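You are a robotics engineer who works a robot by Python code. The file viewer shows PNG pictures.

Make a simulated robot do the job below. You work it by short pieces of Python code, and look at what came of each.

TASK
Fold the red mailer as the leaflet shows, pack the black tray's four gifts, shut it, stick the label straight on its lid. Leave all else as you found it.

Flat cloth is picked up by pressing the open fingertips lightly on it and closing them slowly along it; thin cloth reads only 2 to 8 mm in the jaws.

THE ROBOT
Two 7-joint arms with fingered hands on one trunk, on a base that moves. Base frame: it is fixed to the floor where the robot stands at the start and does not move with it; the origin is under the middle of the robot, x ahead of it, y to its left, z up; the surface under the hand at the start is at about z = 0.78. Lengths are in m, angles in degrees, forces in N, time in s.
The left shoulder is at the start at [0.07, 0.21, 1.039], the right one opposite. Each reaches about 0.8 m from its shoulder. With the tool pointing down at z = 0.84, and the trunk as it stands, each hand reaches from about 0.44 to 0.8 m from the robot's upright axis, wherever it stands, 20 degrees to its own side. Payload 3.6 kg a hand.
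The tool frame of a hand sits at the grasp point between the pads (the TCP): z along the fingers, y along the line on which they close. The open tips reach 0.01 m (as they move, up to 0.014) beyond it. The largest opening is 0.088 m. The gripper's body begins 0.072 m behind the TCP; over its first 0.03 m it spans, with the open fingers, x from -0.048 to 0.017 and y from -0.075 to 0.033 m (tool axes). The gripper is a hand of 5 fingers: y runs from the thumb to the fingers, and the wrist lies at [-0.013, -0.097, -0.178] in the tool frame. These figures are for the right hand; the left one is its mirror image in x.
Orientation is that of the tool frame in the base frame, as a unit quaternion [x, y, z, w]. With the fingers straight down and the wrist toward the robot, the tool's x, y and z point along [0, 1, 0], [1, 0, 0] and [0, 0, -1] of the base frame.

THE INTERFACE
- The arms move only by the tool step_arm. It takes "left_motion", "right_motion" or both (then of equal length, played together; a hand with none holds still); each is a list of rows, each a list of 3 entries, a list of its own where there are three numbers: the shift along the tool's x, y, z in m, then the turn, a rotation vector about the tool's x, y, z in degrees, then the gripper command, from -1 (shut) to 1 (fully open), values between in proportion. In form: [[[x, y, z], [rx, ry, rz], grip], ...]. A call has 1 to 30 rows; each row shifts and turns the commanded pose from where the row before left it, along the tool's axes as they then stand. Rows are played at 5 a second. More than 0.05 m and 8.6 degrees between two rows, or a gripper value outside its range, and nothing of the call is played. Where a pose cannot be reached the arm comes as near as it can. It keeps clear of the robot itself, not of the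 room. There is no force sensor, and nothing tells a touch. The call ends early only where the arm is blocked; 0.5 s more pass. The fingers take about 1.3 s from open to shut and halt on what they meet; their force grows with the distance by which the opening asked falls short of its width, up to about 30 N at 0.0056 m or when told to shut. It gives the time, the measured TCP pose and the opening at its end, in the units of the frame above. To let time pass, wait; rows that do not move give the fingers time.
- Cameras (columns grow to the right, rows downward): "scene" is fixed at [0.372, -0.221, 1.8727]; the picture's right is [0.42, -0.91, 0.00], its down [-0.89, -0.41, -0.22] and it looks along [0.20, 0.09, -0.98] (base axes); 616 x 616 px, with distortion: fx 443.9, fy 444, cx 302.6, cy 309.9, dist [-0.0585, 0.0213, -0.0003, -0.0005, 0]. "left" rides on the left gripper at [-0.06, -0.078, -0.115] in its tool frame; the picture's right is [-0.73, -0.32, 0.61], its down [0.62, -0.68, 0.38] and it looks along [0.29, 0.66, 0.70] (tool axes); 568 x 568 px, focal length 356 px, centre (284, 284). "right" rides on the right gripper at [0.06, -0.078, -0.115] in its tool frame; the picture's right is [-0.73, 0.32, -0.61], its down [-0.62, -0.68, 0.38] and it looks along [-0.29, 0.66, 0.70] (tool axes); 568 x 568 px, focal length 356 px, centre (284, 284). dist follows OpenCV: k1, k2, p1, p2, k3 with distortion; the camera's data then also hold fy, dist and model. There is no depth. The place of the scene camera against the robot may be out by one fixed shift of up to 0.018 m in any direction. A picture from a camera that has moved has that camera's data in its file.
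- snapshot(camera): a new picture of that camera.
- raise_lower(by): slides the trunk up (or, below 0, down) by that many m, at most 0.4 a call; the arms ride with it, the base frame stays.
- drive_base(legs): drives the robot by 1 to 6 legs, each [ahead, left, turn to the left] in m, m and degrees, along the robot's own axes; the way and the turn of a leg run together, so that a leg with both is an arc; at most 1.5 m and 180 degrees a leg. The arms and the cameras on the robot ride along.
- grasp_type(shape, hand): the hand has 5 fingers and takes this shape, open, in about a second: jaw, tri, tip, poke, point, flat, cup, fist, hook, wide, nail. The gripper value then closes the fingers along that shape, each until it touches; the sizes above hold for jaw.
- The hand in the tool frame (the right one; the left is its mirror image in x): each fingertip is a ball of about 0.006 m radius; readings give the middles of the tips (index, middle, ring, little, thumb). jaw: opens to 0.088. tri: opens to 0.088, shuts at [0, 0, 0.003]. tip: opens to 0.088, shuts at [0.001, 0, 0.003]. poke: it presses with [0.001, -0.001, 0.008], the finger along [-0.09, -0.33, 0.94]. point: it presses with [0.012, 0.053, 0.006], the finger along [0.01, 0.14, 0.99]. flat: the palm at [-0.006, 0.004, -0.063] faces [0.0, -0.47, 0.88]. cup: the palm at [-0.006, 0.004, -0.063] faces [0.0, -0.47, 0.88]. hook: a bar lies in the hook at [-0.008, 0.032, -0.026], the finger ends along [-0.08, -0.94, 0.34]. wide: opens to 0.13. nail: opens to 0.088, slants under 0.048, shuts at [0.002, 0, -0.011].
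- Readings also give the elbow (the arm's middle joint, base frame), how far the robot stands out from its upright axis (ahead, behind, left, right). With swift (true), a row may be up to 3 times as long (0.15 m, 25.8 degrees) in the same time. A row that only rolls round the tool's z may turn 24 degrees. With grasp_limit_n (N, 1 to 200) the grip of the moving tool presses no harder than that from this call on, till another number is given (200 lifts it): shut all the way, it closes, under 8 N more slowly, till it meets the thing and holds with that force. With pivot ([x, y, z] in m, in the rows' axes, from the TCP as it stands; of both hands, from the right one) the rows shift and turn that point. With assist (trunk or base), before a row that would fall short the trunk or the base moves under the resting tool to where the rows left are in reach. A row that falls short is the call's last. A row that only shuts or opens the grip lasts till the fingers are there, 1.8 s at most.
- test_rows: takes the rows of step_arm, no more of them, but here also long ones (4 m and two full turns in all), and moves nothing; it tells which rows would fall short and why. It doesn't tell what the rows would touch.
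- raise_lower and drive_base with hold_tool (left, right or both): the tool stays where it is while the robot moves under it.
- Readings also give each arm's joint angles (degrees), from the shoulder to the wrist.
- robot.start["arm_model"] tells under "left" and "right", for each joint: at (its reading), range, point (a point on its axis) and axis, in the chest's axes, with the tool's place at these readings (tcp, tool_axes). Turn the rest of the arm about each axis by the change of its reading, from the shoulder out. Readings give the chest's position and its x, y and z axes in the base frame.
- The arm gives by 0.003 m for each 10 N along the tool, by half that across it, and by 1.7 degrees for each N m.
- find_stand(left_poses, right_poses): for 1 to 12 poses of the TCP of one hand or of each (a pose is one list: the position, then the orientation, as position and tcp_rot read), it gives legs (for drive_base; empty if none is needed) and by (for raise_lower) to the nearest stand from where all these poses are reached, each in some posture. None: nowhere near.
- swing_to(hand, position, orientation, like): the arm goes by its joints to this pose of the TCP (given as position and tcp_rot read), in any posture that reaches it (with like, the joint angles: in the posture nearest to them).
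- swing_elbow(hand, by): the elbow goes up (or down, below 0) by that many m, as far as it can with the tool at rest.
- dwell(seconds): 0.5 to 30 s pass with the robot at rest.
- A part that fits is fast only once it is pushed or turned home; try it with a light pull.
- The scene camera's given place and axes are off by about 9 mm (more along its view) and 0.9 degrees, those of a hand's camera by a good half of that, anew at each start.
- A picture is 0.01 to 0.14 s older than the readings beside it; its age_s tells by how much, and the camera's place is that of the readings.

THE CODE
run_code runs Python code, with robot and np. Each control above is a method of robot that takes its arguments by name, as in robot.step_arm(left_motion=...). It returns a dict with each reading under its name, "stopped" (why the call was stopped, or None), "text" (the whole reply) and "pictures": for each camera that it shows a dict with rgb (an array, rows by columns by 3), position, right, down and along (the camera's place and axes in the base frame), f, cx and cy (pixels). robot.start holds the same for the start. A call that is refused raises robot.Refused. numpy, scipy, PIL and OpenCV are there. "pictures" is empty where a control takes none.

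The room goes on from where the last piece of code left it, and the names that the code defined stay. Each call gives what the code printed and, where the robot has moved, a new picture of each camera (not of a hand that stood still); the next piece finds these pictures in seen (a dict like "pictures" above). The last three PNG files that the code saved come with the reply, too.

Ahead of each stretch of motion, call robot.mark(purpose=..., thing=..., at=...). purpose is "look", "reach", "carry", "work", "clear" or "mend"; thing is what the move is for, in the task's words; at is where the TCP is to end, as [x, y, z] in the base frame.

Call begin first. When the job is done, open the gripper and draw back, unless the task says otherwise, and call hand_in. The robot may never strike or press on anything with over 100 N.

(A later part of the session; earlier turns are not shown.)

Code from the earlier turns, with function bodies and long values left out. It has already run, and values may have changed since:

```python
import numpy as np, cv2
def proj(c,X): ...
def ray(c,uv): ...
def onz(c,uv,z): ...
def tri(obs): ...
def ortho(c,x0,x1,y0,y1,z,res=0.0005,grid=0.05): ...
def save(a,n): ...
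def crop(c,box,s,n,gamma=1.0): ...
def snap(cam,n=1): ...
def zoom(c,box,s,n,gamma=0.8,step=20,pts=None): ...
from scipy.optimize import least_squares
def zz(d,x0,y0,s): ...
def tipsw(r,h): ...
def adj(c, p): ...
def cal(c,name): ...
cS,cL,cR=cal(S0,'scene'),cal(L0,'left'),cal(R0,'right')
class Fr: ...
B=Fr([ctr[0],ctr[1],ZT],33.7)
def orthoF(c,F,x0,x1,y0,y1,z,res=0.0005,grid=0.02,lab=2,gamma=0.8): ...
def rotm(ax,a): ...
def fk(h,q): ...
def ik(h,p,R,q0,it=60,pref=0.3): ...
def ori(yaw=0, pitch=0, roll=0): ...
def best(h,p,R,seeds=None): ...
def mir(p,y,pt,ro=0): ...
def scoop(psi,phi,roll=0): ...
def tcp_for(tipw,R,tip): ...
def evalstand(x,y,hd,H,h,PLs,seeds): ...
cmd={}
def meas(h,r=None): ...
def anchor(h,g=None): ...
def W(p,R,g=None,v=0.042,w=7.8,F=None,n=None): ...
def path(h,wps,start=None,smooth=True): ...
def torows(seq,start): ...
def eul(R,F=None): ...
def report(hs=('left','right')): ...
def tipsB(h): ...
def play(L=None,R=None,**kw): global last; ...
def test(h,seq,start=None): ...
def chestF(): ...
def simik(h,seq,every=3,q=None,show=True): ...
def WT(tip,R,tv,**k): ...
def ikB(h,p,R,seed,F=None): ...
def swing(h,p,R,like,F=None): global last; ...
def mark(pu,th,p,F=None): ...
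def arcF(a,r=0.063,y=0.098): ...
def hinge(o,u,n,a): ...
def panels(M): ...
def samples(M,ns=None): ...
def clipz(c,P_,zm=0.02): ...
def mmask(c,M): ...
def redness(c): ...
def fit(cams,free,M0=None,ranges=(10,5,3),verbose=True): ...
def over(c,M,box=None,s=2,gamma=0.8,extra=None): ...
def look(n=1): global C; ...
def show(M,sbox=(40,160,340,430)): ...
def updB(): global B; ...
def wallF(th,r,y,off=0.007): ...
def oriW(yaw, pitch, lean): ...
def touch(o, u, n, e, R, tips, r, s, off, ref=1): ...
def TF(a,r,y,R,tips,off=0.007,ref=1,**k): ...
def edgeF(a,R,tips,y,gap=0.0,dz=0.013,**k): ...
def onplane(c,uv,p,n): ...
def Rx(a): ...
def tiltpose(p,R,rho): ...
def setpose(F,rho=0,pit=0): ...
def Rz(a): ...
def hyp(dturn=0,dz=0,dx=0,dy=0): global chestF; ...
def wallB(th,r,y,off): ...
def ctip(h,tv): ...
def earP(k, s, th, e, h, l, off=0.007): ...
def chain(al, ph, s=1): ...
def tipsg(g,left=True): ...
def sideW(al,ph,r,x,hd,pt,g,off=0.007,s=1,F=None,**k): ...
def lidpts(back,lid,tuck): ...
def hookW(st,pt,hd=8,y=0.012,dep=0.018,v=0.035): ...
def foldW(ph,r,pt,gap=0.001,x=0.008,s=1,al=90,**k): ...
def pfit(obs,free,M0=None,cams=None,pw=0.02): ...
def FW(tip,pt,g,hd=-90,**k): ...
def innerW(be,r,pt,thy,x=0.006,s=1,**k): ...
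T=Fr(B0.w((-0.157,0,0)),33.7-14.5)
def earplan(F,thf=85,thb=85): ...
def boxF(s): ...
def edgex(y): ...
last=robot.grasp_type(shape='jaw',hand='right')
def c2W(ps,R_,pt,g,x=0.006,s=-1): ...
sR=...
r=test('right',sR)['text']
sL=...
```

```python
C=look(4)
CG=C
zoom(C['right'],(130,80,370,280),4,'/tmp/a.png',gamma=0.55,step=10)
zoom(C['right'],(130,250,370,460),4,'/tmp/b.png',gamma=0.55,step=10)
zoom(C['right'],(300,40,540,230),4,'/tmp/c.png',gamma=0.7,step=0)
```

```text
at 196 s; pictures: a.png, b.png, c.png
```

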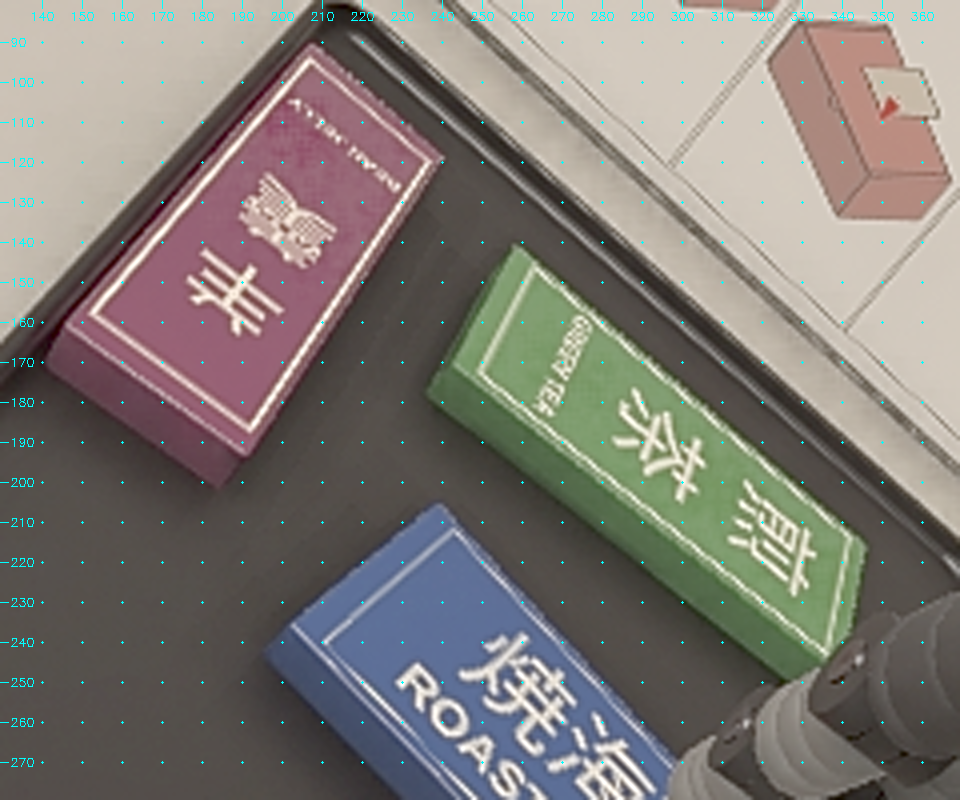

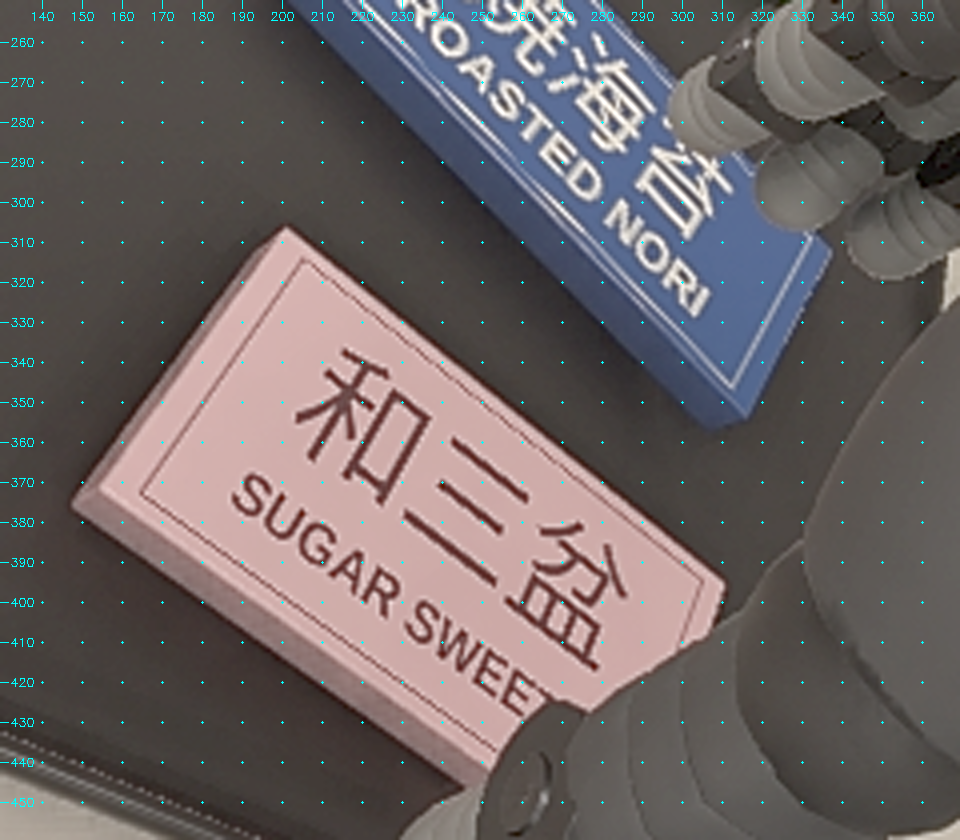

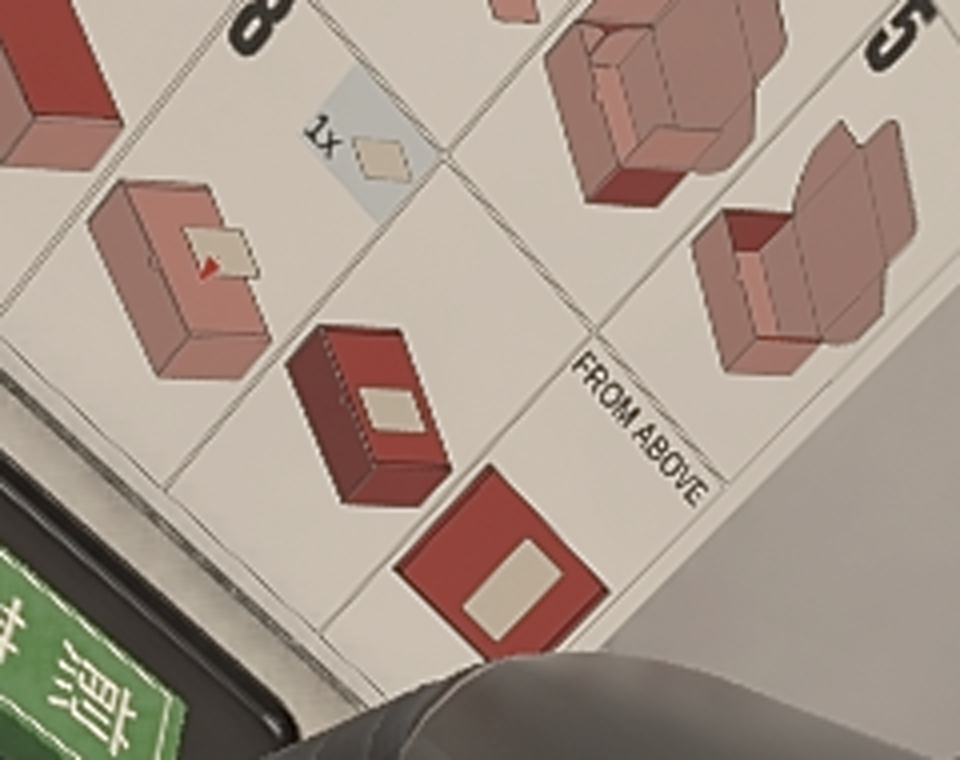

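```python
def za(X,Y,o=(130,80),s=4): return (o[0]+X/s-0.5,o[1]+Y/s-0.5)
zb=lambda X,Y:za(X,Y,(130,250)); zs=lambda X,Y:za(X,Y,(355,240),6)
# corner key: (sx,sy,top) sx=+1 far, sy=+1 left
OB={'purple':{'r':{(1,1,1):za(314,43),(1,-1,1):za(444,158),(-1,-1,1):za(249,456),(-1,1,1):za(66,321),(-1,-1,0):za(216,488),(-1,1,0):za(44,360)},
              's':{(1,1,1):zs(98,146),(1,-1,1):zs(196,153),(-1,-1,0):zs(177,465)}},
    'green':{'r':{(1,1,1):za(518,245),(1,-1,1):za(867,542),(-1,1,1):za(452,360),(-1,1,0):za(426,392)},
             's':{(1,-1,1):zs(571,209),(-1,-1,1):zs(565,343),(1,1,1):zs(263,181)}},
    'blue':{'r':{(1,1,1):za(442,503),(-1,1,1):za(289,622),(-1,1,0):za(265,652),(1,-1,1):zb(832,252),(-1,-1,1):zb(748,418),(-1,-1,0):zb(712,432)},
            's':{(1,1,1):zs(280,412),(1,-1,1):zs(592,534),(-1,-1,1):zs(548,663)}},
    'pink':{'r':{(1,1,1):zb(287,225),(-1,1,1):zb(97,485),(-1,1,0):zb(71,505),(1,-1,1):zb(726,585)},
            's':{(1,1,1):zs(283,678),(1,-1,1):zs(557,748),(-1,-1,1):zs(529,892)}}}
G={'purple':[308,-424,0,130,41,28],'green':[337,-538,0,58,130,28],'blue':[220,-542,-16,58,134,25],'pink':[118,-542,-9,60,115,25]}
def gcorner(g,k,z0=4):
    x,y,a,lx,ly,h=g
    return T.w((np.array([x,y,z0])+Rz(a)@[k[0]*lx/2,k[1]*ly/2,k[2]*h])/1000)
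names=list(G)
def rs(v,z0):
    out=[];sh=v[-2:]
    for i,n in enumerate(names):
        g=v[6*i:6*i+6]
        for k,uv in OB[n]['r'].items(): out+=list(proj(CG['right'],gcorner(g,k,z0)[None])[0]-uv)
        for k,uv in OB[n]['s'].items(): out+=list(proj(cS,(gcorner(g,k,z0)+T.R@[sh[0]/1000,sh[1]/1000,0])[None])[0]-uv)
    return np.array(out)
for z0 in (0,3,6,9):
    s=least_squares(rs,np.r_[np.concatenate([G[n] for n in names]),0,0].astype(float),args=(z0,))
    print(z0,'rms',np.sqrt(np.mean(s.fun**2)).round(2),'shift',s.x[-2:].round(1))
    for i,n in enumerate(names): print('  ',n,s.x[6*i:6*i+6].round(1))
```

```text
0 rms 0.44 shift [-2.3  3.5]
   purple [ 316.  -428.6   -0.4  134.1   42.2   13.5]
   green [ 345.6 -545.1   -0.3   57.7  134.8   13.7]
   blue [ 226.6 -550.7  -16.    58.2  141.9   12.7]
   pink [ 122.1 -551.4   -9.4   59.   116.7   13. ]
3 rms 0.38 shift [-0.5  3.1]
   purple [ 313.  -428.7   -0.3  133.3   41.7   12.9]
   green [ 342.5 -544.2   -0.2   57.7  133.9   12.9]
   blue [ 224.2 -549.4  -16.    57.6  140.3   12.5]
   pink [ 120.8 -550.1   -9.5   58.3  115.4   12.8]
6 rms 0.39 shift [1.3 2.7]
   purple [ 310.  -428.7   -0.3  132.4   41.2   12.3]
   green [ 339.5 -543.3   -0.1   57.6  133.    12.1]
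   blue [ 221.8 -548.1  -15.9   57.1  138.7   12.2]
   pink [ 119.6 -548.8   -9.5   57.6  114.2   12.6]
9 rms 0.47 shift [3.1 2.3]
   purple [ 306.9 -428.8   -0.3  131.5   40.7   11.8]
   green [ 336.4 -542.4    0.    57.5  132.    11.4]
   blue [ 219.4 -546.8  -15.9   56.5  137.1   11.9]
   pink [ 118.3 -547.6   -9.5   56.9  112.9   12.4]
at 196 s; pictures: none, as the robot has not moved
```

```python
s=least_squares(rs,np.r_[np.concatenate([G[n] for n in names]),0,0].astype(float),args=(4,))
for i,n in enumerate(names): G[n]=s.x[6*i:6*i+6]; print(n,G[n].round(1))
print(last['right_fingertips'],last['right_opening'])
zoom(CG['right'],(100,60,260,240),5,'/tmp/a.png',gamma=0.45,step=10)
zoom(CG['right'],(0,280,160,460),5,'/tmp/b.png',gamma=0.45,step=10)
zoom(CG['scene'],(352,240,412,330),10,'/tmp/c.png',gamma=0.5,step=10)
```

```text
purple [ 312.  -428.7   -0.3  133.    41.6   12.7]
green [ 341.5 -543.9   -0.2   57.6  133.6   12.7]
blue [ 223.4 -549.   -16.    57.4  139.8   12.4]
pink [ 120.4 -549.7   -9.5   58.1  115.    12.7]
[[0.0047, 0.0449, 0.004], [-0.0095, 0.0451, 0.0029], [-0.0232, 0.0459, 0.0001], [-0.0361, 0.0452, -0.0144], [0.0007, -0.0461, 0.0018]] 0.0784
at 196 s; pictures: a.png, b.png, c.png
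```

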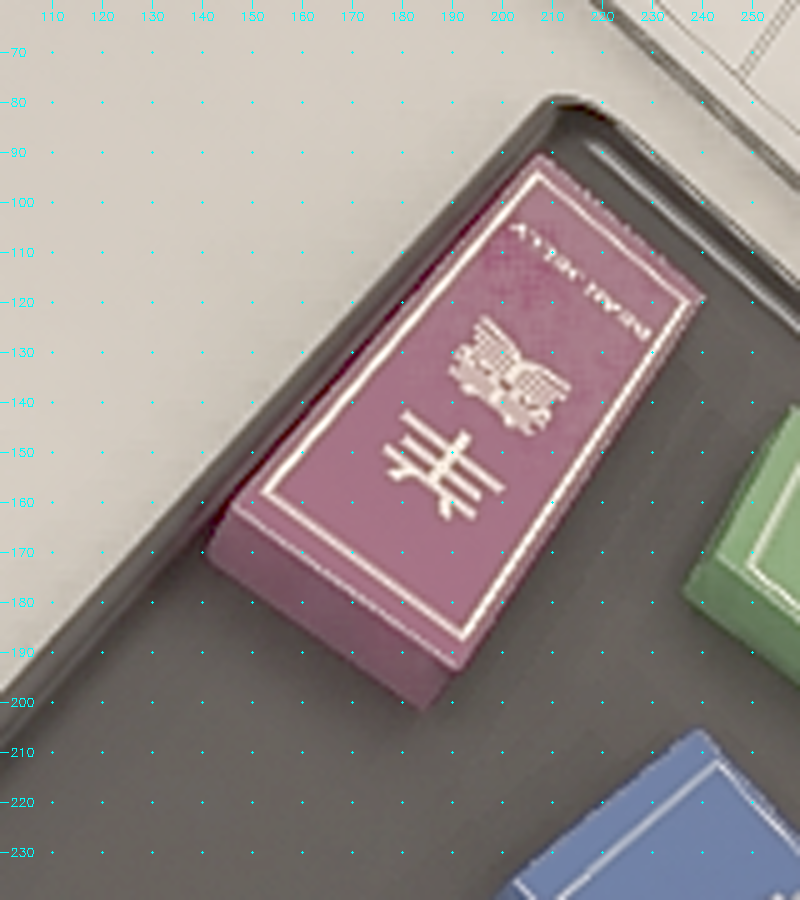

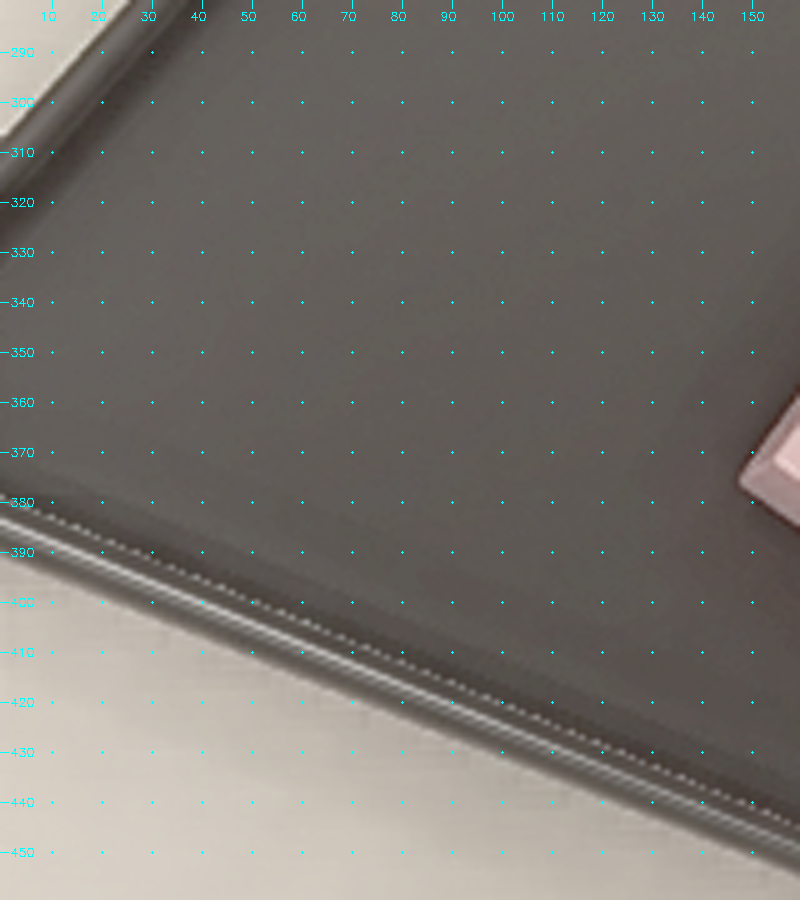

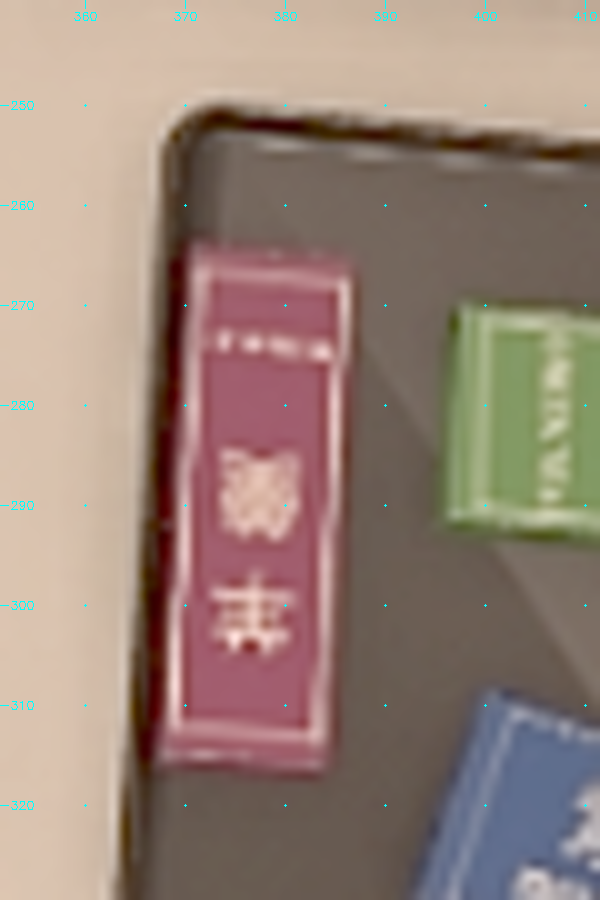

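```python
M=fit({'scene':CG['scene']},['x','y','yaw','front','back','lid','tuck','dL','dR'],ranges=(5,3))
Ml=fit({'left':CG['left']},['x','y','yaw'],ranges=(5,3))
save(over(CG['scene'],M,(100,250,310,430),4),'/tmp/a.png')
save(over(CG['left'],M,(150,0,450,360),2),'/tmp/b.png')
gx=lambda n,z,dx=0,dy=0: np.array([G[n][0]+dx,G[n][1]+dy,z])/1000
s1=path('right',[W(gx('blue',55),ori(-16,1),g=0.75,F=T),W(gx('blue',13.5),ori(-16,1),F=T),W(gx('blue',70),ori(-16,1),F=T),
   W([-0.0,-0.22,0.125],ori(55,1)),W([0.003,0.042,0.115],ori(90,1)),W([0.003,0.042,0.012],ori(90,1))])
simik('right',s1,2);print(test('right',s1)['text'][:400])
```

```text
{'x': -76.7, 'y': -36.4, 'yaw': -24.7, 'front': 91.1, 'back': 81.1, 'lid': 2.7, 'tuck': 5.6, 'dL': 3.1, 'dR': -1.6} n [414] mad 0.43
{'x': -72.2, 'y': -37.3, 'yaw': -25.6} n [225] mad 0.44
0 [ 102.   83. -118.  111.   58.  -46.   47.] e0.0 a0.0 m28 elb [-211. -633.  375.] wr [  39. -502.  297.]
2 [  89.   71. -109.   94.   59.  -41.   48.] e0.0 a0.0 m37 elb [-151. -607.  364.] wr [ 104. -504.  265.]
4 [  78.   65. -104.   85.   53.  -36.   55.] e0.0 a0.0 m43 elb [-129. -591.  337.] wr [ 120. -500.  213.]
6 [ 77.  67. -99.  87.  55. -40.  51.] e0.0 a0.0 m40 elb [-136. -596.  339.] wr [ 120. -500.  235.]
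8 [ 78.  71. -96.  92.  63. -40.  37.] e0.0 a0.0 m40 elb [-152. -606.  347.] wr [ 109. -505.  262.]
10 [ 77.  76. -93. 104.  65. -41.  30.] e0.0 a0.0 m39 elb [-177. -619.  352.] wr [  73. -485.  278.]
12 [ 76.  80. -91. 119.  62. -43.  29.] e0.0 a0.0 m24 elb [-195. -627.  355.] wr [  24. -444.  289.]
14 [ 74.  79. -90. 132.  58. -46.  31.] e0.0 a0.0 m11 elb [-190. -624.  351.] wr [ -21. -392.  297.]
16 [ 73.  71. -89. 139.  55. -51.  33.] e0.0 a0.0 m5 elb [-155. -607.  338.] wr [ -47. -337.  301.]
18 [ 73.  59. -89. 137.  56. -53.  31.] e0.0 a0.0 m6 elb [-104. -569.  323.] wr [ -43. -284.  301.]
20 [ 75.  42. -90. 129.  57. -55.  30.] e0.0 a0.0 m15 elb [ -45. -497.  310.] wr [ -29. -205.  300.]
22 [ 76.  25. -91. 115.  62. -54.  23.] e0.0 a0.0 m27 elb [ -10. -415.  307.] wr [ -11. -122.  298.]
24 [ 77.  14. -91. 103.  71. -51.  10.] e0.0 a0.0 m30 elb [  -1. -358.  308.] wr [  8. -66. 294.]
26 [ 75.  13. -92.  98.  73. -49.   2.] e0.0 a0.0 m32 elb [  -4. -349.  295.] wr [ 16. -58. 271.]
28 [ 66.  11. -96.  91.  68. -43.  -3.] e0.0 a0.0 m33 elb [ -21. -342.  247.] wr [ 16. -58. 188.]
min margin 5.2 bad 0
right every row is in reach
right fingertips at the last pose, as now bent (base frame): [[0.369, 0.107, 0.791], [0.384, 0.11, 0.792], [0.396, 0.113, 0.795], [0.409, 0.114, 0.809], [0.389, 0.018, 0.791]]
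every row is in reach
right fingertips at the last pose, as now bent (base frame): [[0.369, 0.107, 0.791], [0.384, 0.11, 0.792], [0.396, 0.113, 0.795], [0.409, 0.114, 0.809], [0.389, 0.018, 0.791]]
at 196 s; pictures: scene, a.png, b.png
```

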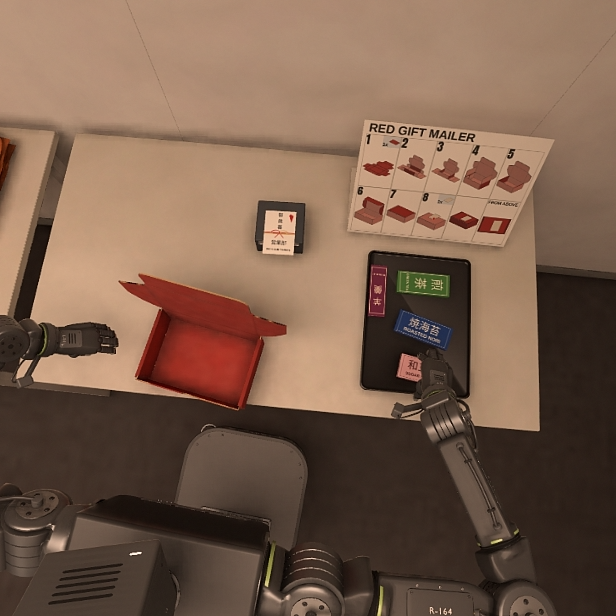

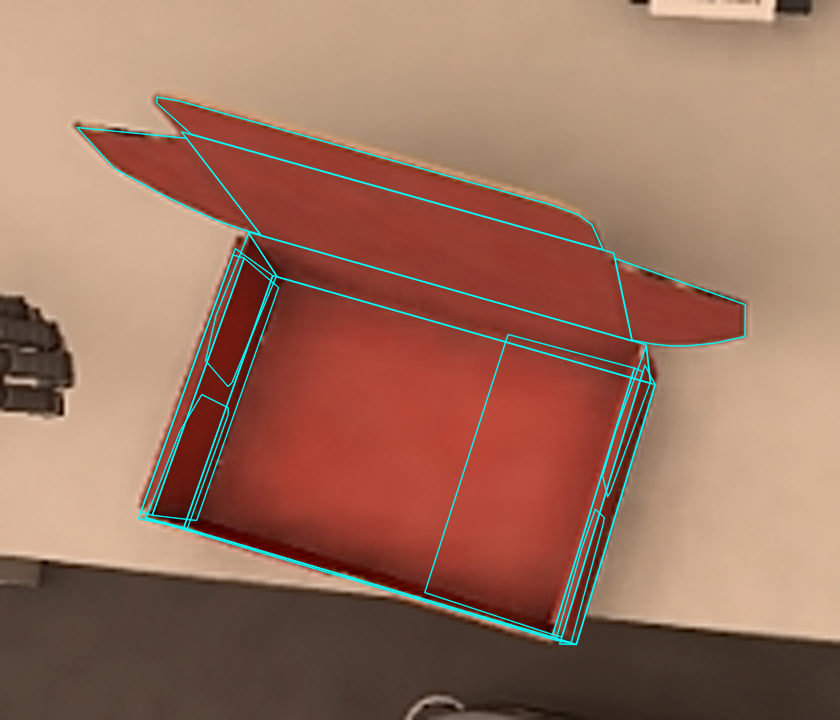

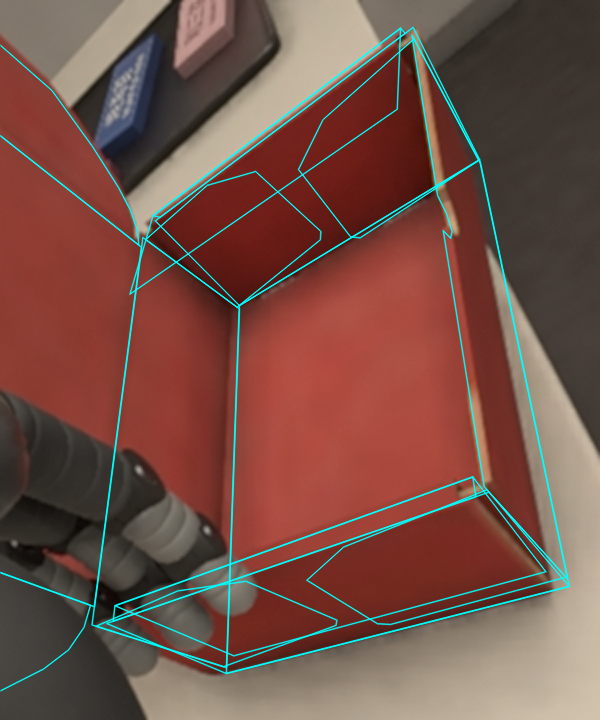

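```python
M.update(iR=180,eFR=90,eBR=90,x=-72.3,y=-39,front=85,back=84.5)
M=fit({'scene':CG['scene'],'left':CG['left']},['x','y','yaw','front','back','lid','tuck','dL','dR','sL','sR'],ranges=(5,3,2))
save(over(CG['left'],M,(150,0,450,360),2),'/tmp/b.png')
pts=[gcorner(G[n],(a,b,c)) for n in ('blue','pink') for a in (1,-1) for b in (1,-1) for c in (0,1)]
zoom(CG['left'],(180,0,300,100),7,'/tmp/a.png',gamma=0.6,step=0,pts=proj(CG['left'],np.array(pts)))
```

```text
{'x': -72.2, 'y': -38.8, 'yaw': -24.6, 'front': 86.9, 'back': 84.6, 'lid': -0.9, 'tuck': 6.1, 'dL': 3.2, 'dR': 0.5, 'sL': 88.5, 'sR': 83.8} n [415, 215] mad 0.33
at 196 s; pictures: b.png, a.png
```

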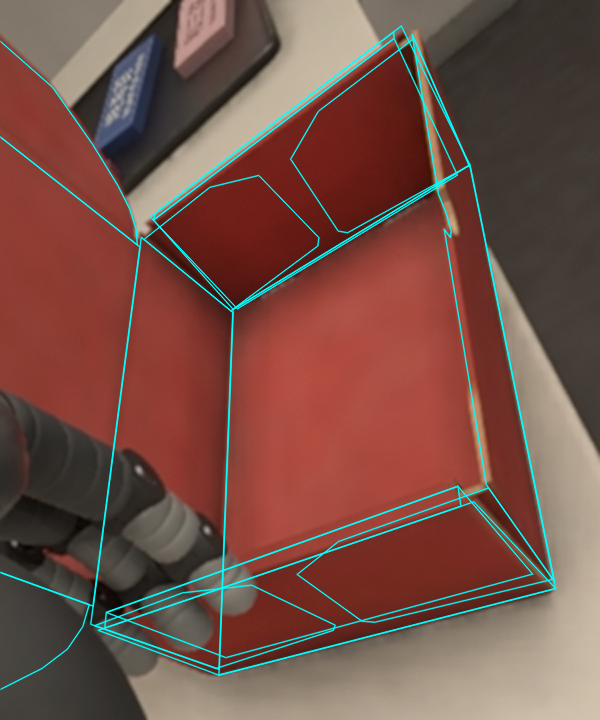

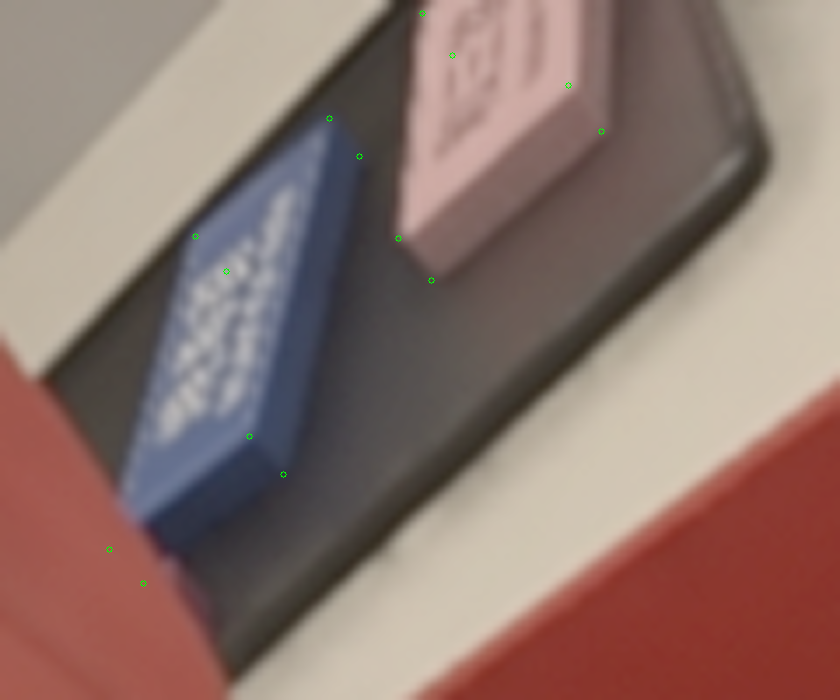

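```python
M.update(x=-72.2,y=-41,yaw=-24.6,sL=90,sR=90);updB()
s1=path('right',[W(gx('blue',50,-4,1),ori(-16,1),g=0.75,F=T,v=0.04),W(gx('blue',13.5),ori(-16,1),F=T,v=0.018)])
mark('reach','blue gift',gx('blue',13.5),T)
play(R=s1)
print(last['right_fingertips'])
C=look()
pts=[gcorner(G[n],(a,b,1)) for n in names for a in (1,-1) for b in (1,-1)]
save(over(C['right'],None,None,2,0.6,pts),'/tmp/a.png')
```

```text
t 198.3 rows 7
right tcp [ 221.5 -497.7   14.1] ypr [-5.6  0.9 -0.3] err [-0.5  1.6  0.6] aerr [-0.3  0.1  0.3] open 0.0769 q [  87   62 -121   84   50  -30   64]
[[0.0051, 0.0433, 0.0041], [-0.0095, 0.0451, 0.0029], [-0.0233, 0.0448, -0.0002], [-0.0361, 0.0452, -0.0144], [0.0004, -0.0448, 0.0021]]
at 198 s; pictures: scene, right, a.png
```

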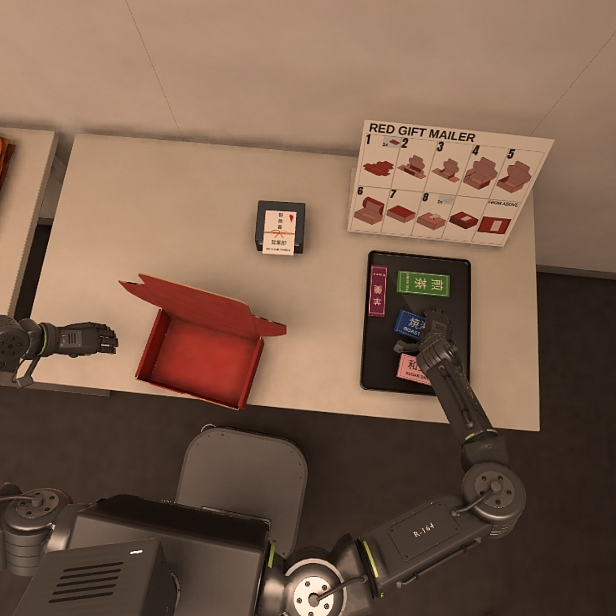

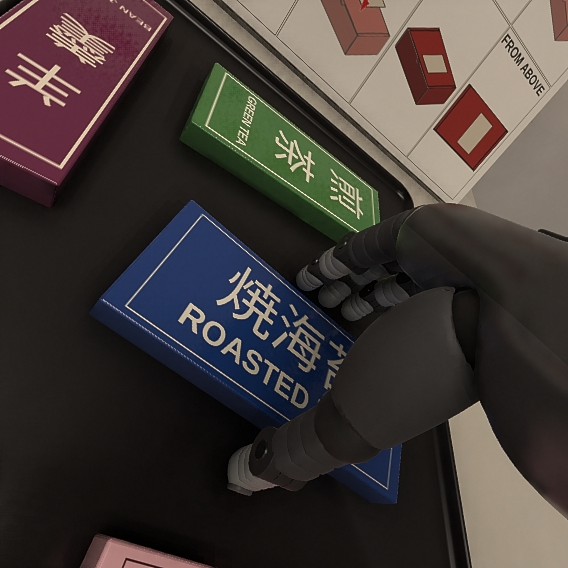

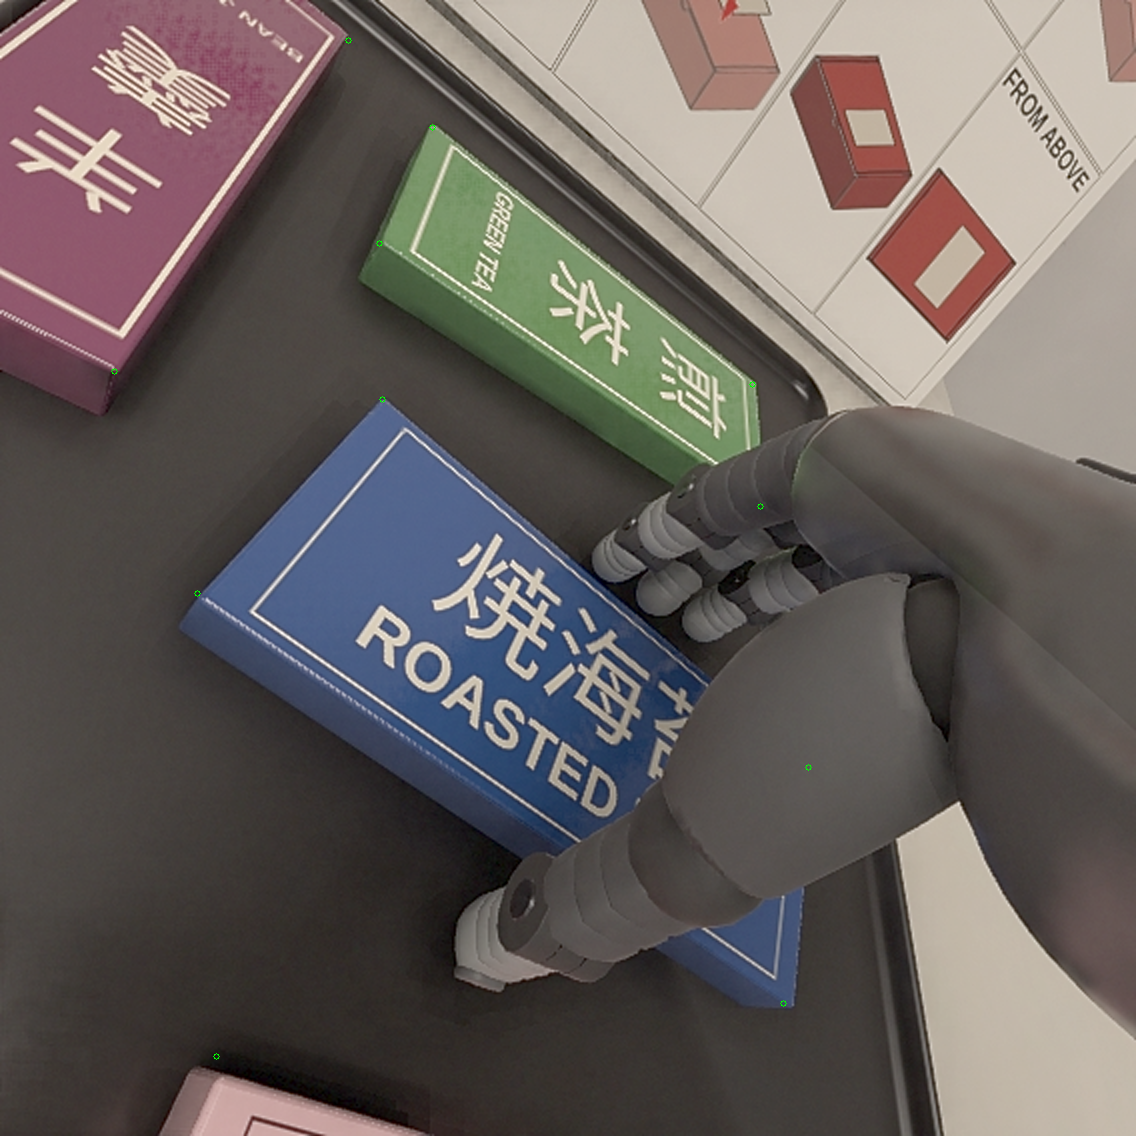

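```python
CL1=look(4)
def grip(h,g,n=1,**kw):
    s=[(cmd[h][0],cmd[h][1],g)]*n
    return play(**{('L' if h=='left' else 'R'):s},**kw)
mark('reach','blue gift',gx('blue',13.5),T)
grip('right',-1,grasp_limit_n=12)
print(last['right_fingertips'])
if 0.050<last['right_opening']<0.062:
    s1=path('right',[W(gx('blue',62,-2,4),ori(-14,1),F=T,v=0.025),W([0.03,-0.33,0.122],ori(38,1)),W([-0.012,-0.18,0.128],ori(72,1)),W([0.0,-0.02,0.118],ori(89,1)),W([0.003,0.042,0.10],ori(90,1),v=0.035)])
    # clearance of the gift's corners to the dust flap
    for p,R,g in s1:
        cs=np.array([B.l(p+R@[a*0.07,b*0.029,0.01]) for a in (1,-1) for b in (1,-1)])*1000
        i=cs[:,0].argmax();print((B.l(p)*1000).round(),cs[i].round(),cs[:,1].max().round())
    print(test('right',s1)['text'][:60])
```

```text
t 200.2 rows 1
right tcp [ 221.6 -497.6   14.2] ypr [-5.6  0.9 -0.3] err [-0.4  1.7  0.7] aerr [-0.3  0.1  0.3] open 0.0515 q [  87   62 -121   84   50  -30   64]
[[0.0049, 0.0329, 0.0036], [-0.0086, 0.0328, 0.0029], [-0.0234, 0.0335, 0.0003], [-0.0364, 0.0289, -0.01], [0.0005, -0.0318, 0.0028]]
[ 221. -498.   39.] [ 256. -431.   30.] -426.0
[ 220. -496.   60.] [ 254. -428.   50.] -424.0
[ 211. -489.   73.] [ 242. -559.   64.] -419.0
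[ 188. -473.   86.] [ 226. -538.   76.] -399.0
[ 155. -448.   97.] [ 200. -509.   87.] -373.0
[ 118. -419.  106.] [ 169. -475.   96.] -344.0
[  81. -388.  113.] [ 138. -438.  104.] -312.0
[  50. -357.  119.] [ 112. -400.  109.] -282.0
[  29. -328.  122.] [  95. -365.  113.] -255.0
[  15. -300.  124.] [  86. -329.  115.] -230.0
[   4. -270.  126.] [  77. -289.  116.] -204.0
[  -5. -238.  127.] [  70. -248.  118.] -178.0
[ -11. -205.  128.] [  65. -206.  118.] -151.0
[ -12. -171.  128.] [  64. -164.  118.] -123.0
[ -10. -134.  127.] [  65. -121.  117.] -90.0
[ -6. -94. 125.] [ 67. -76. 115.] -54.0
[ -3. -55. 122.] [ 70. -32. 112.] -20.0
[  0. -19. 118.] [ 71.   9. 108.] 12.0
[  2.  13. 111.] [ 72.  41. 101.] 43.0
[  3.  42. 100.] [73. 71. 91.] 71.0
right every row is in reach
right fingertips at the last pose, as now bent (base frame): [[0.37, 0.097, 0.88], [0.384, 0.099, 0.88], [0.398, 0.101, 0.883], [0.412, 0.099, 0.892], [0.385, 0.033, 0.879]]
every row is in reach
right fingertips at the last pose, as
at 200 s; pictures: scene, right
```

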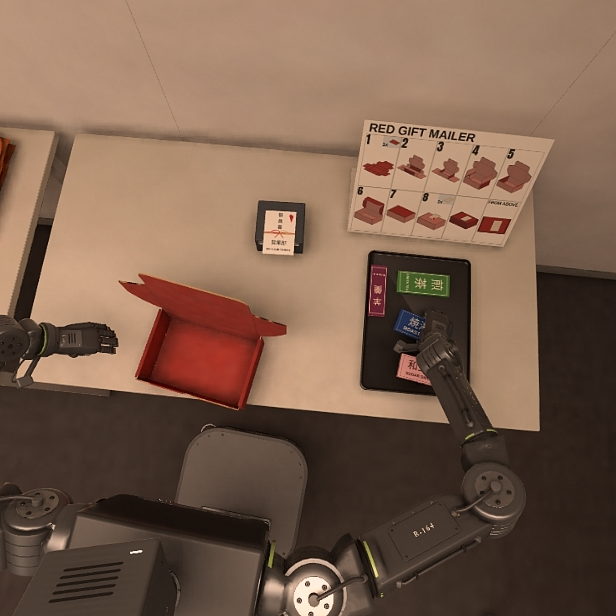

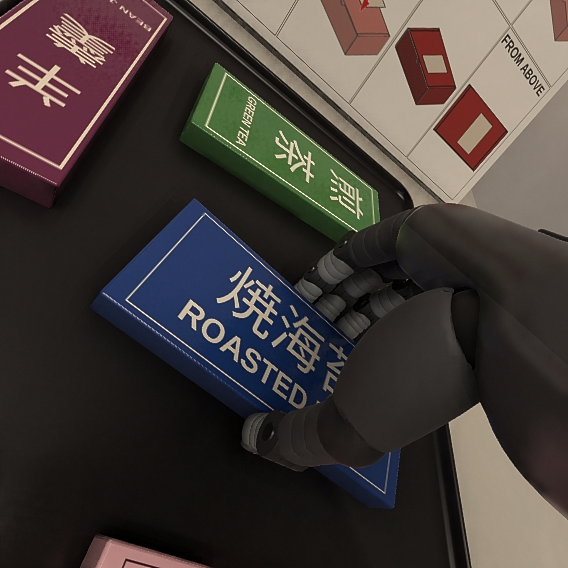

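```python
s1=path('right',[W(gx('blue',62,-2,4),ori(-14,1),F=T,v=0.025),W([0.03,-0.33,0.122],ori(38,1)),W([-0.016,-0.18,0.128],ori(72,1)),W([-0.006,-0.02,0.118],ori(89,1)),W([0.001,0.042,0.10],ori(90,1),v=0.035)])
mark('carry','blue gift',[0.003,0.042,0.012])
play(R=s1)
C=look(2)
save(over(C['right'],M,None,2,0.7),'/tmp/a.png')
```

```text
t 204.8 rows 20
right tcp [ -1.5  43.4 100.3] ypr [90.4  0.5  0.3] err [-2.5  1.4  0.3] aerr [-0.5  0.3  0.4] open 0.0512 q [  93    8 -112  100   84  -31   10]
at 205 s; pictures: scene, right, a.png
```

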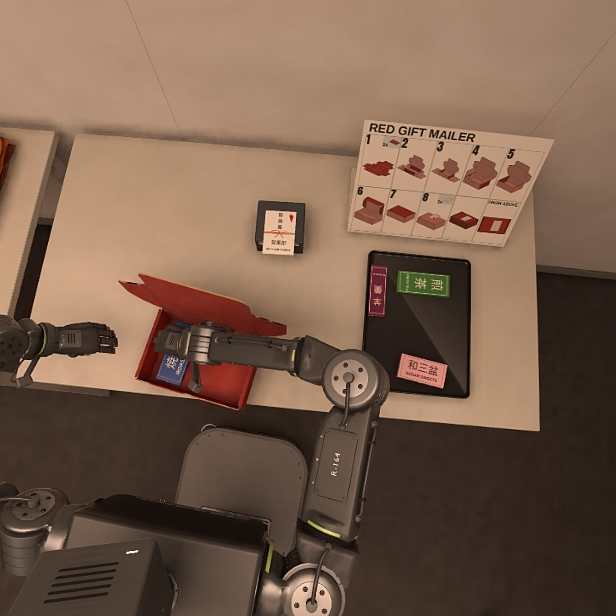

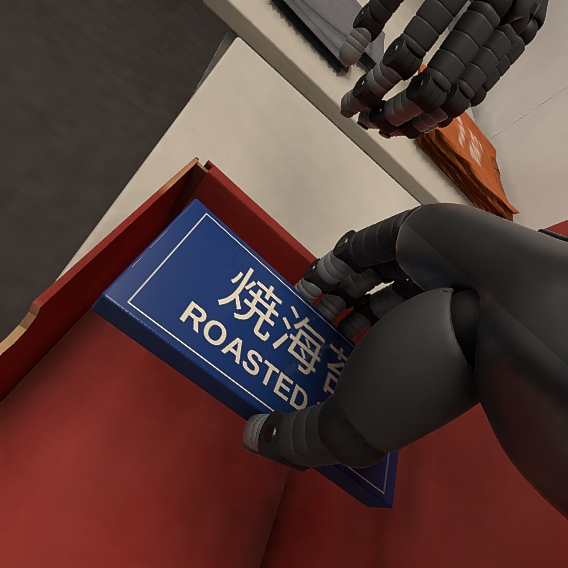

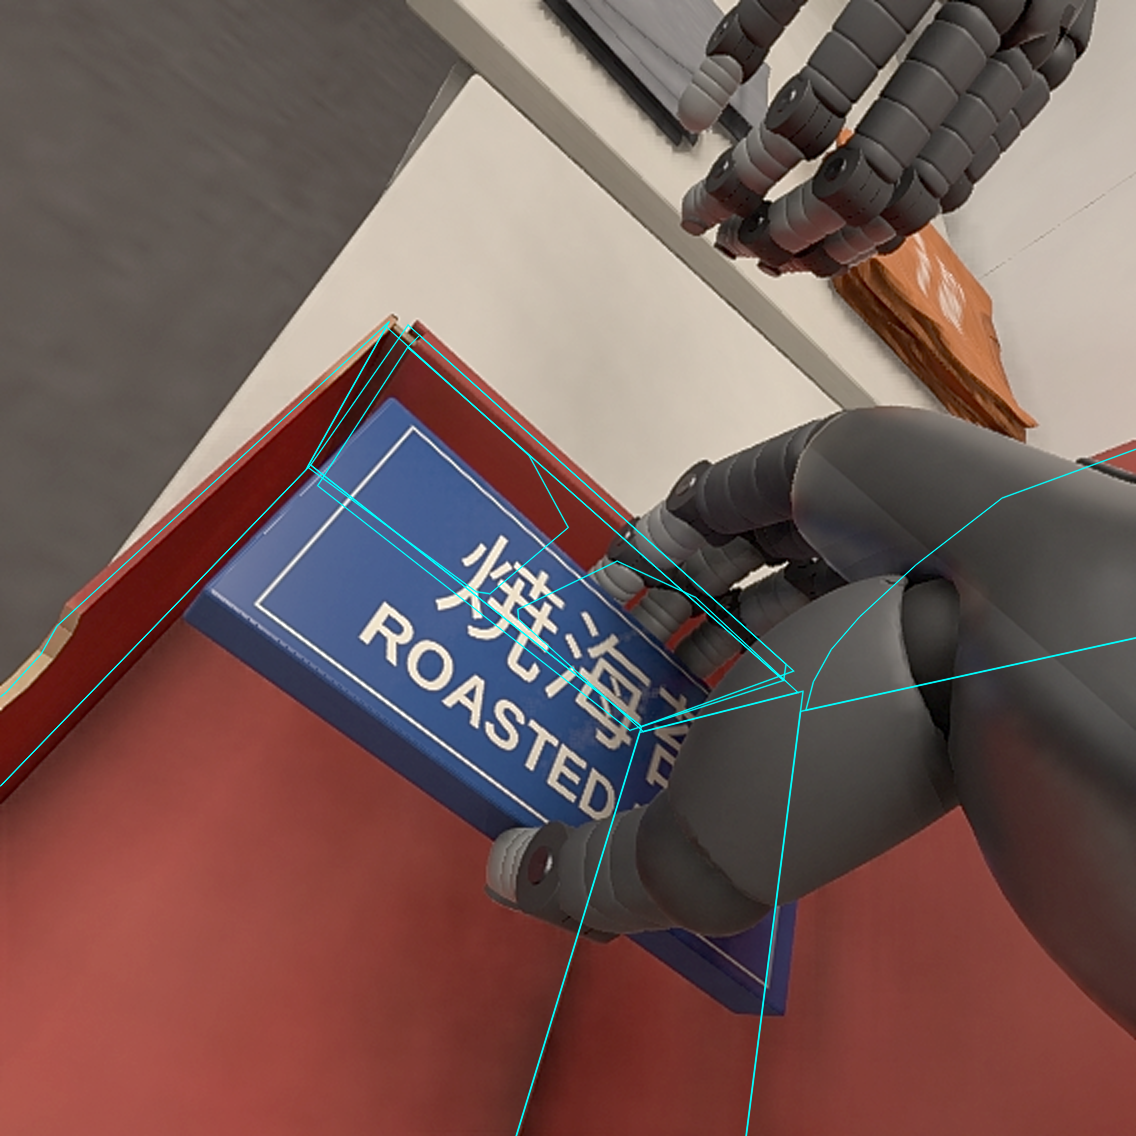

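```python
c=C['right'];p,R=meas('right')
zt=p[2]+0.0025
for uv in [(195.5,199),(103,294),(392,507.5)]: print('gift',(B.l(onz(c,uv,zt))*1000).round(1))
for uv in [(0,402),(92,309),(263,566),(288,472)]: print('floor edge',(B.l(onz(c,uv,0.7825+0.001))*1000).round(1))
```

```text
gift [-70.   75.  102.8]
gift [-70.8  17.7 102.8]
gift [ 66.4  13.6 102.8]
floor edge [-78.9  -5.    1. ]
floor edge [-77.3  55.    1. ]
floor edge [ 85.1 -13.    1. ]
floor edge [82.8 38.1  1. ]
at 205 s; pictures: none, as the robot has not moved
```

```python
s1=path('right',[W([0.008,0.042,0.045],ori(90.5,1),v=0.03),W([0.009,0.042,0.0115],ori(90.5,1),v=0.014)])
play(R=s1)
mark('clear','blue gift',[0.009,0.042,0.0115])
grip('right',0.55)
C=look()
```

```text
t 206.6 rows 5
right tcp [ 6.9 42.9 12.6] ypr [90.8  0.7  0.1] err [-2.1  0.9  1.1] aerr [-0.3  0.1  0.3] open 0.0512 q [  83    6 -117   90   78  -25    6]
t 207.9 rows 1
right tcp [ 6.4 43.2 10.6] ypr [90.8  0.7 -0.1] err [-2.6  1.2 -0.9] aerr [-0.3 -0.1  0.3] open 0.0681 q [  83    6 -117   90   79  -25    5]
at 208 s; pictures: scene, right
```

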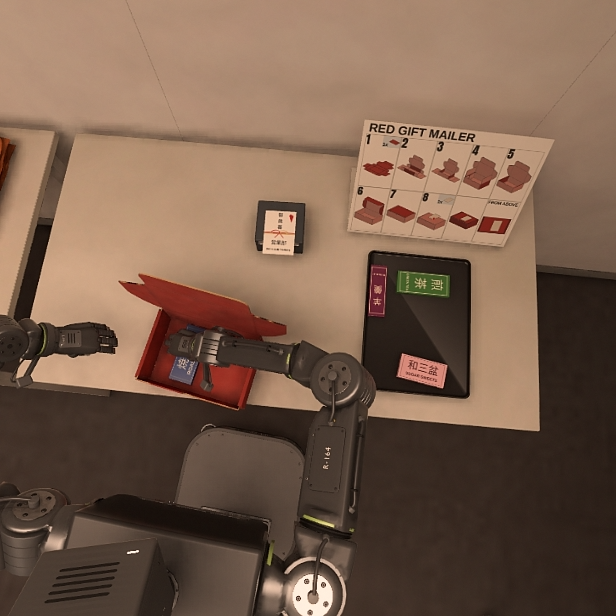

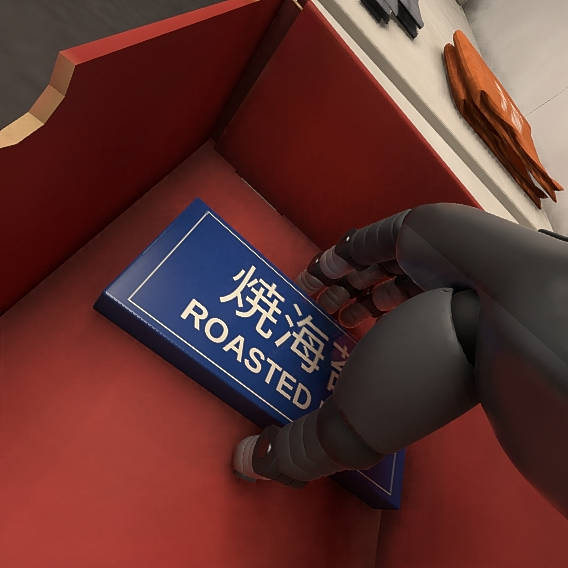

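```python
s1=path('right',[W([0.006,0.038,0.085],ori(90.5,1),v=0.035),W([-0.002,-0.03,0.118],ori(87,1)),W([-0.006,-0.18,0.122],ori(70,1)),W([0.07,-0.36,0.11],ori(38,1),g=0.7),W(gx('green',55,-12,8),ori(1,1),g=0.75,F=T),W(gx('green',14.0,-0.5,0),ori(-0.2,1),F=T,v=0.018)])
for p,R,g in s1[:14]: print((B.l(p)*1000).round(), (B.l(p+R@[0.005,0.055,0])*1000).round(), (B.l(p+R@[-0.048,0.055,-0.02])*1000).round(),round(g,2))
simik('right',s1,5);r=test('right',s1)['text'];print(len(s1),r[:200])
```

```text
[ 7. 41. 49.] [ 2. 96. 50.] [55. 96. 70.] 0.55
[ 6. 39. 79.] [ 1. 94. 79.] [54. 94. 99.] 0.55
[  4.  22. 101.] [ -0.  77. 102.] [ 53.  76. 122.] 0.55
[ -1. -21. 117.] [ -4.  34. 118.] [ 49.  32. 138.] 0.55
[ -4. -59. 119.] [ -3.  -4. 120.] [ 49. -10. 140.] 0.55
[ -7. -98. 121.] [ -1. -43. 122.] [ 51. -54. 142.] 0.55
[  -7. -138.  122.] [  2. -84. 123.] [ 53. -98. 143.] 0.55
[  -6. -176.  122.] [   7. -123.  123.] [  57. -141.  143.] 0.55
[  -1. -215.  121.] [  18. -163.  122.] [  66. -186.  142.] 0.58
[   9. -256.  120.] [  34. -207.  121.] [  79. -235.  141.] 0.61
[  25. -296.  117.] [  55. -250.  118.] [  97. -283.  138.] 0.64
[  45. -331.  114.] [  80. -288.  115.] [ 117. -326.  135.] 0.67
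[  67. -357.  111.] [ 106. -319.  111.] [ 139. -360.  131.] 0.7
[  95. -376.  107.] [ 137. -341.  107.] [ 167. -385.  127.] 0.71
0 [  85.    8. -113.   94.   80.  -29.    5.] e0.0 a0.0 m31 elb [   8. -327.  342.] wr [ 21. -58. 225.]
5 [  87.   39. -103.  125.   67.  -42.   20.] e0.0 a0.0 m18 elb [ -28. -485.  358.] wr [ -13. -199.  297.]
10 [ 79.  78. -97. 134.  65. -42.  17.] e0.0 a0.0 m9 elb [-182. -622.  358.] wr [ -27. -382.  293.]
15 [ 74.  72. -91. 100.  75. -38.  12.] e0.0 a0.0 m42 elb [-154. -608.  346.] wr [  94. -472.  271.]
20 [ 70.  43. -83.  44.  89. -38.  -8.] e0.0 a0.0 m41 elb [ -50. -502.  300.] wr [ 233. -501.  224.]
22 [ 67.  34. -77.  28.  94. -36. -20.] e0.0 a0.0 m26 elb [ -35. -464.  279.] wr [ 241. -503.  190.]
min margin 7.9 bad 0
right every row is in reach
right fingertips at the last pose, as now bent (base frame): [[0.829, -0.372, 0.795], [0.834, -0.386, 0.795], [0.839, -0.399, 0.797], [0.843, -0.411, 0.81], [0.755, -0.404, 0.795]]
23 every row is in reach
right fingertips at the last pose, as now bent (base frame): [[0.829, -0.372, 0.795], [0.834, -0.386, 0.795], [0.839, -0.399, 0.797], [0.843, -0.411, 0.81], [0.755, -0.404, 0.795
at 208 s; pictures: scene
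```

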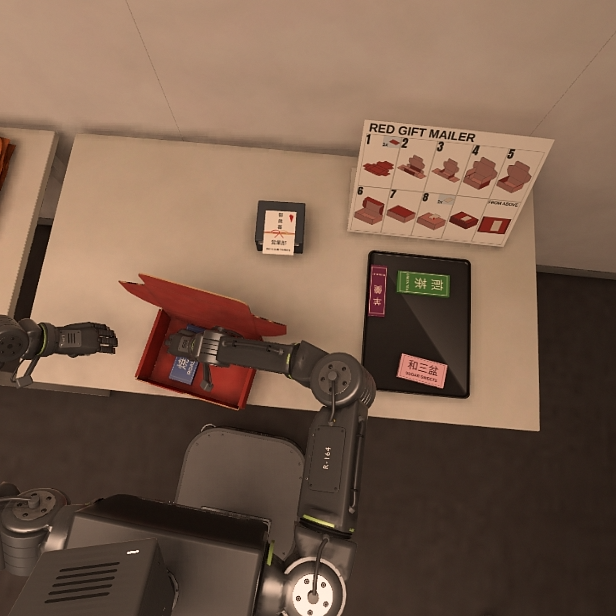

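```python
mark('reach','green gift',gx('green',14),T)
play(R=s1)
C=look()
pts=[gcorner(G[n],(a,b,1)) for n in ('green','purple') for a in (1,-1) for b in (1,-1)]
save(over(C['right'],None,None,2,0.6,pts),'/tmp/a.png')
print((T.l(meas('right')[0])*1000).round(1))
```

```text
t 213.7 rows 23
right tcp [ 335.1 -473.5   14.8] ypr [10.3  1.1 -0.4] err [-1.9  0.2  0.8] aerr [-0.3 -0.2  0.4] open 0.0761 q [  74   37 -103   34  113  -30  -17]
[ 339.2 -543.4   14.8]
at 214 s; pictures: scene, right, a.png
```

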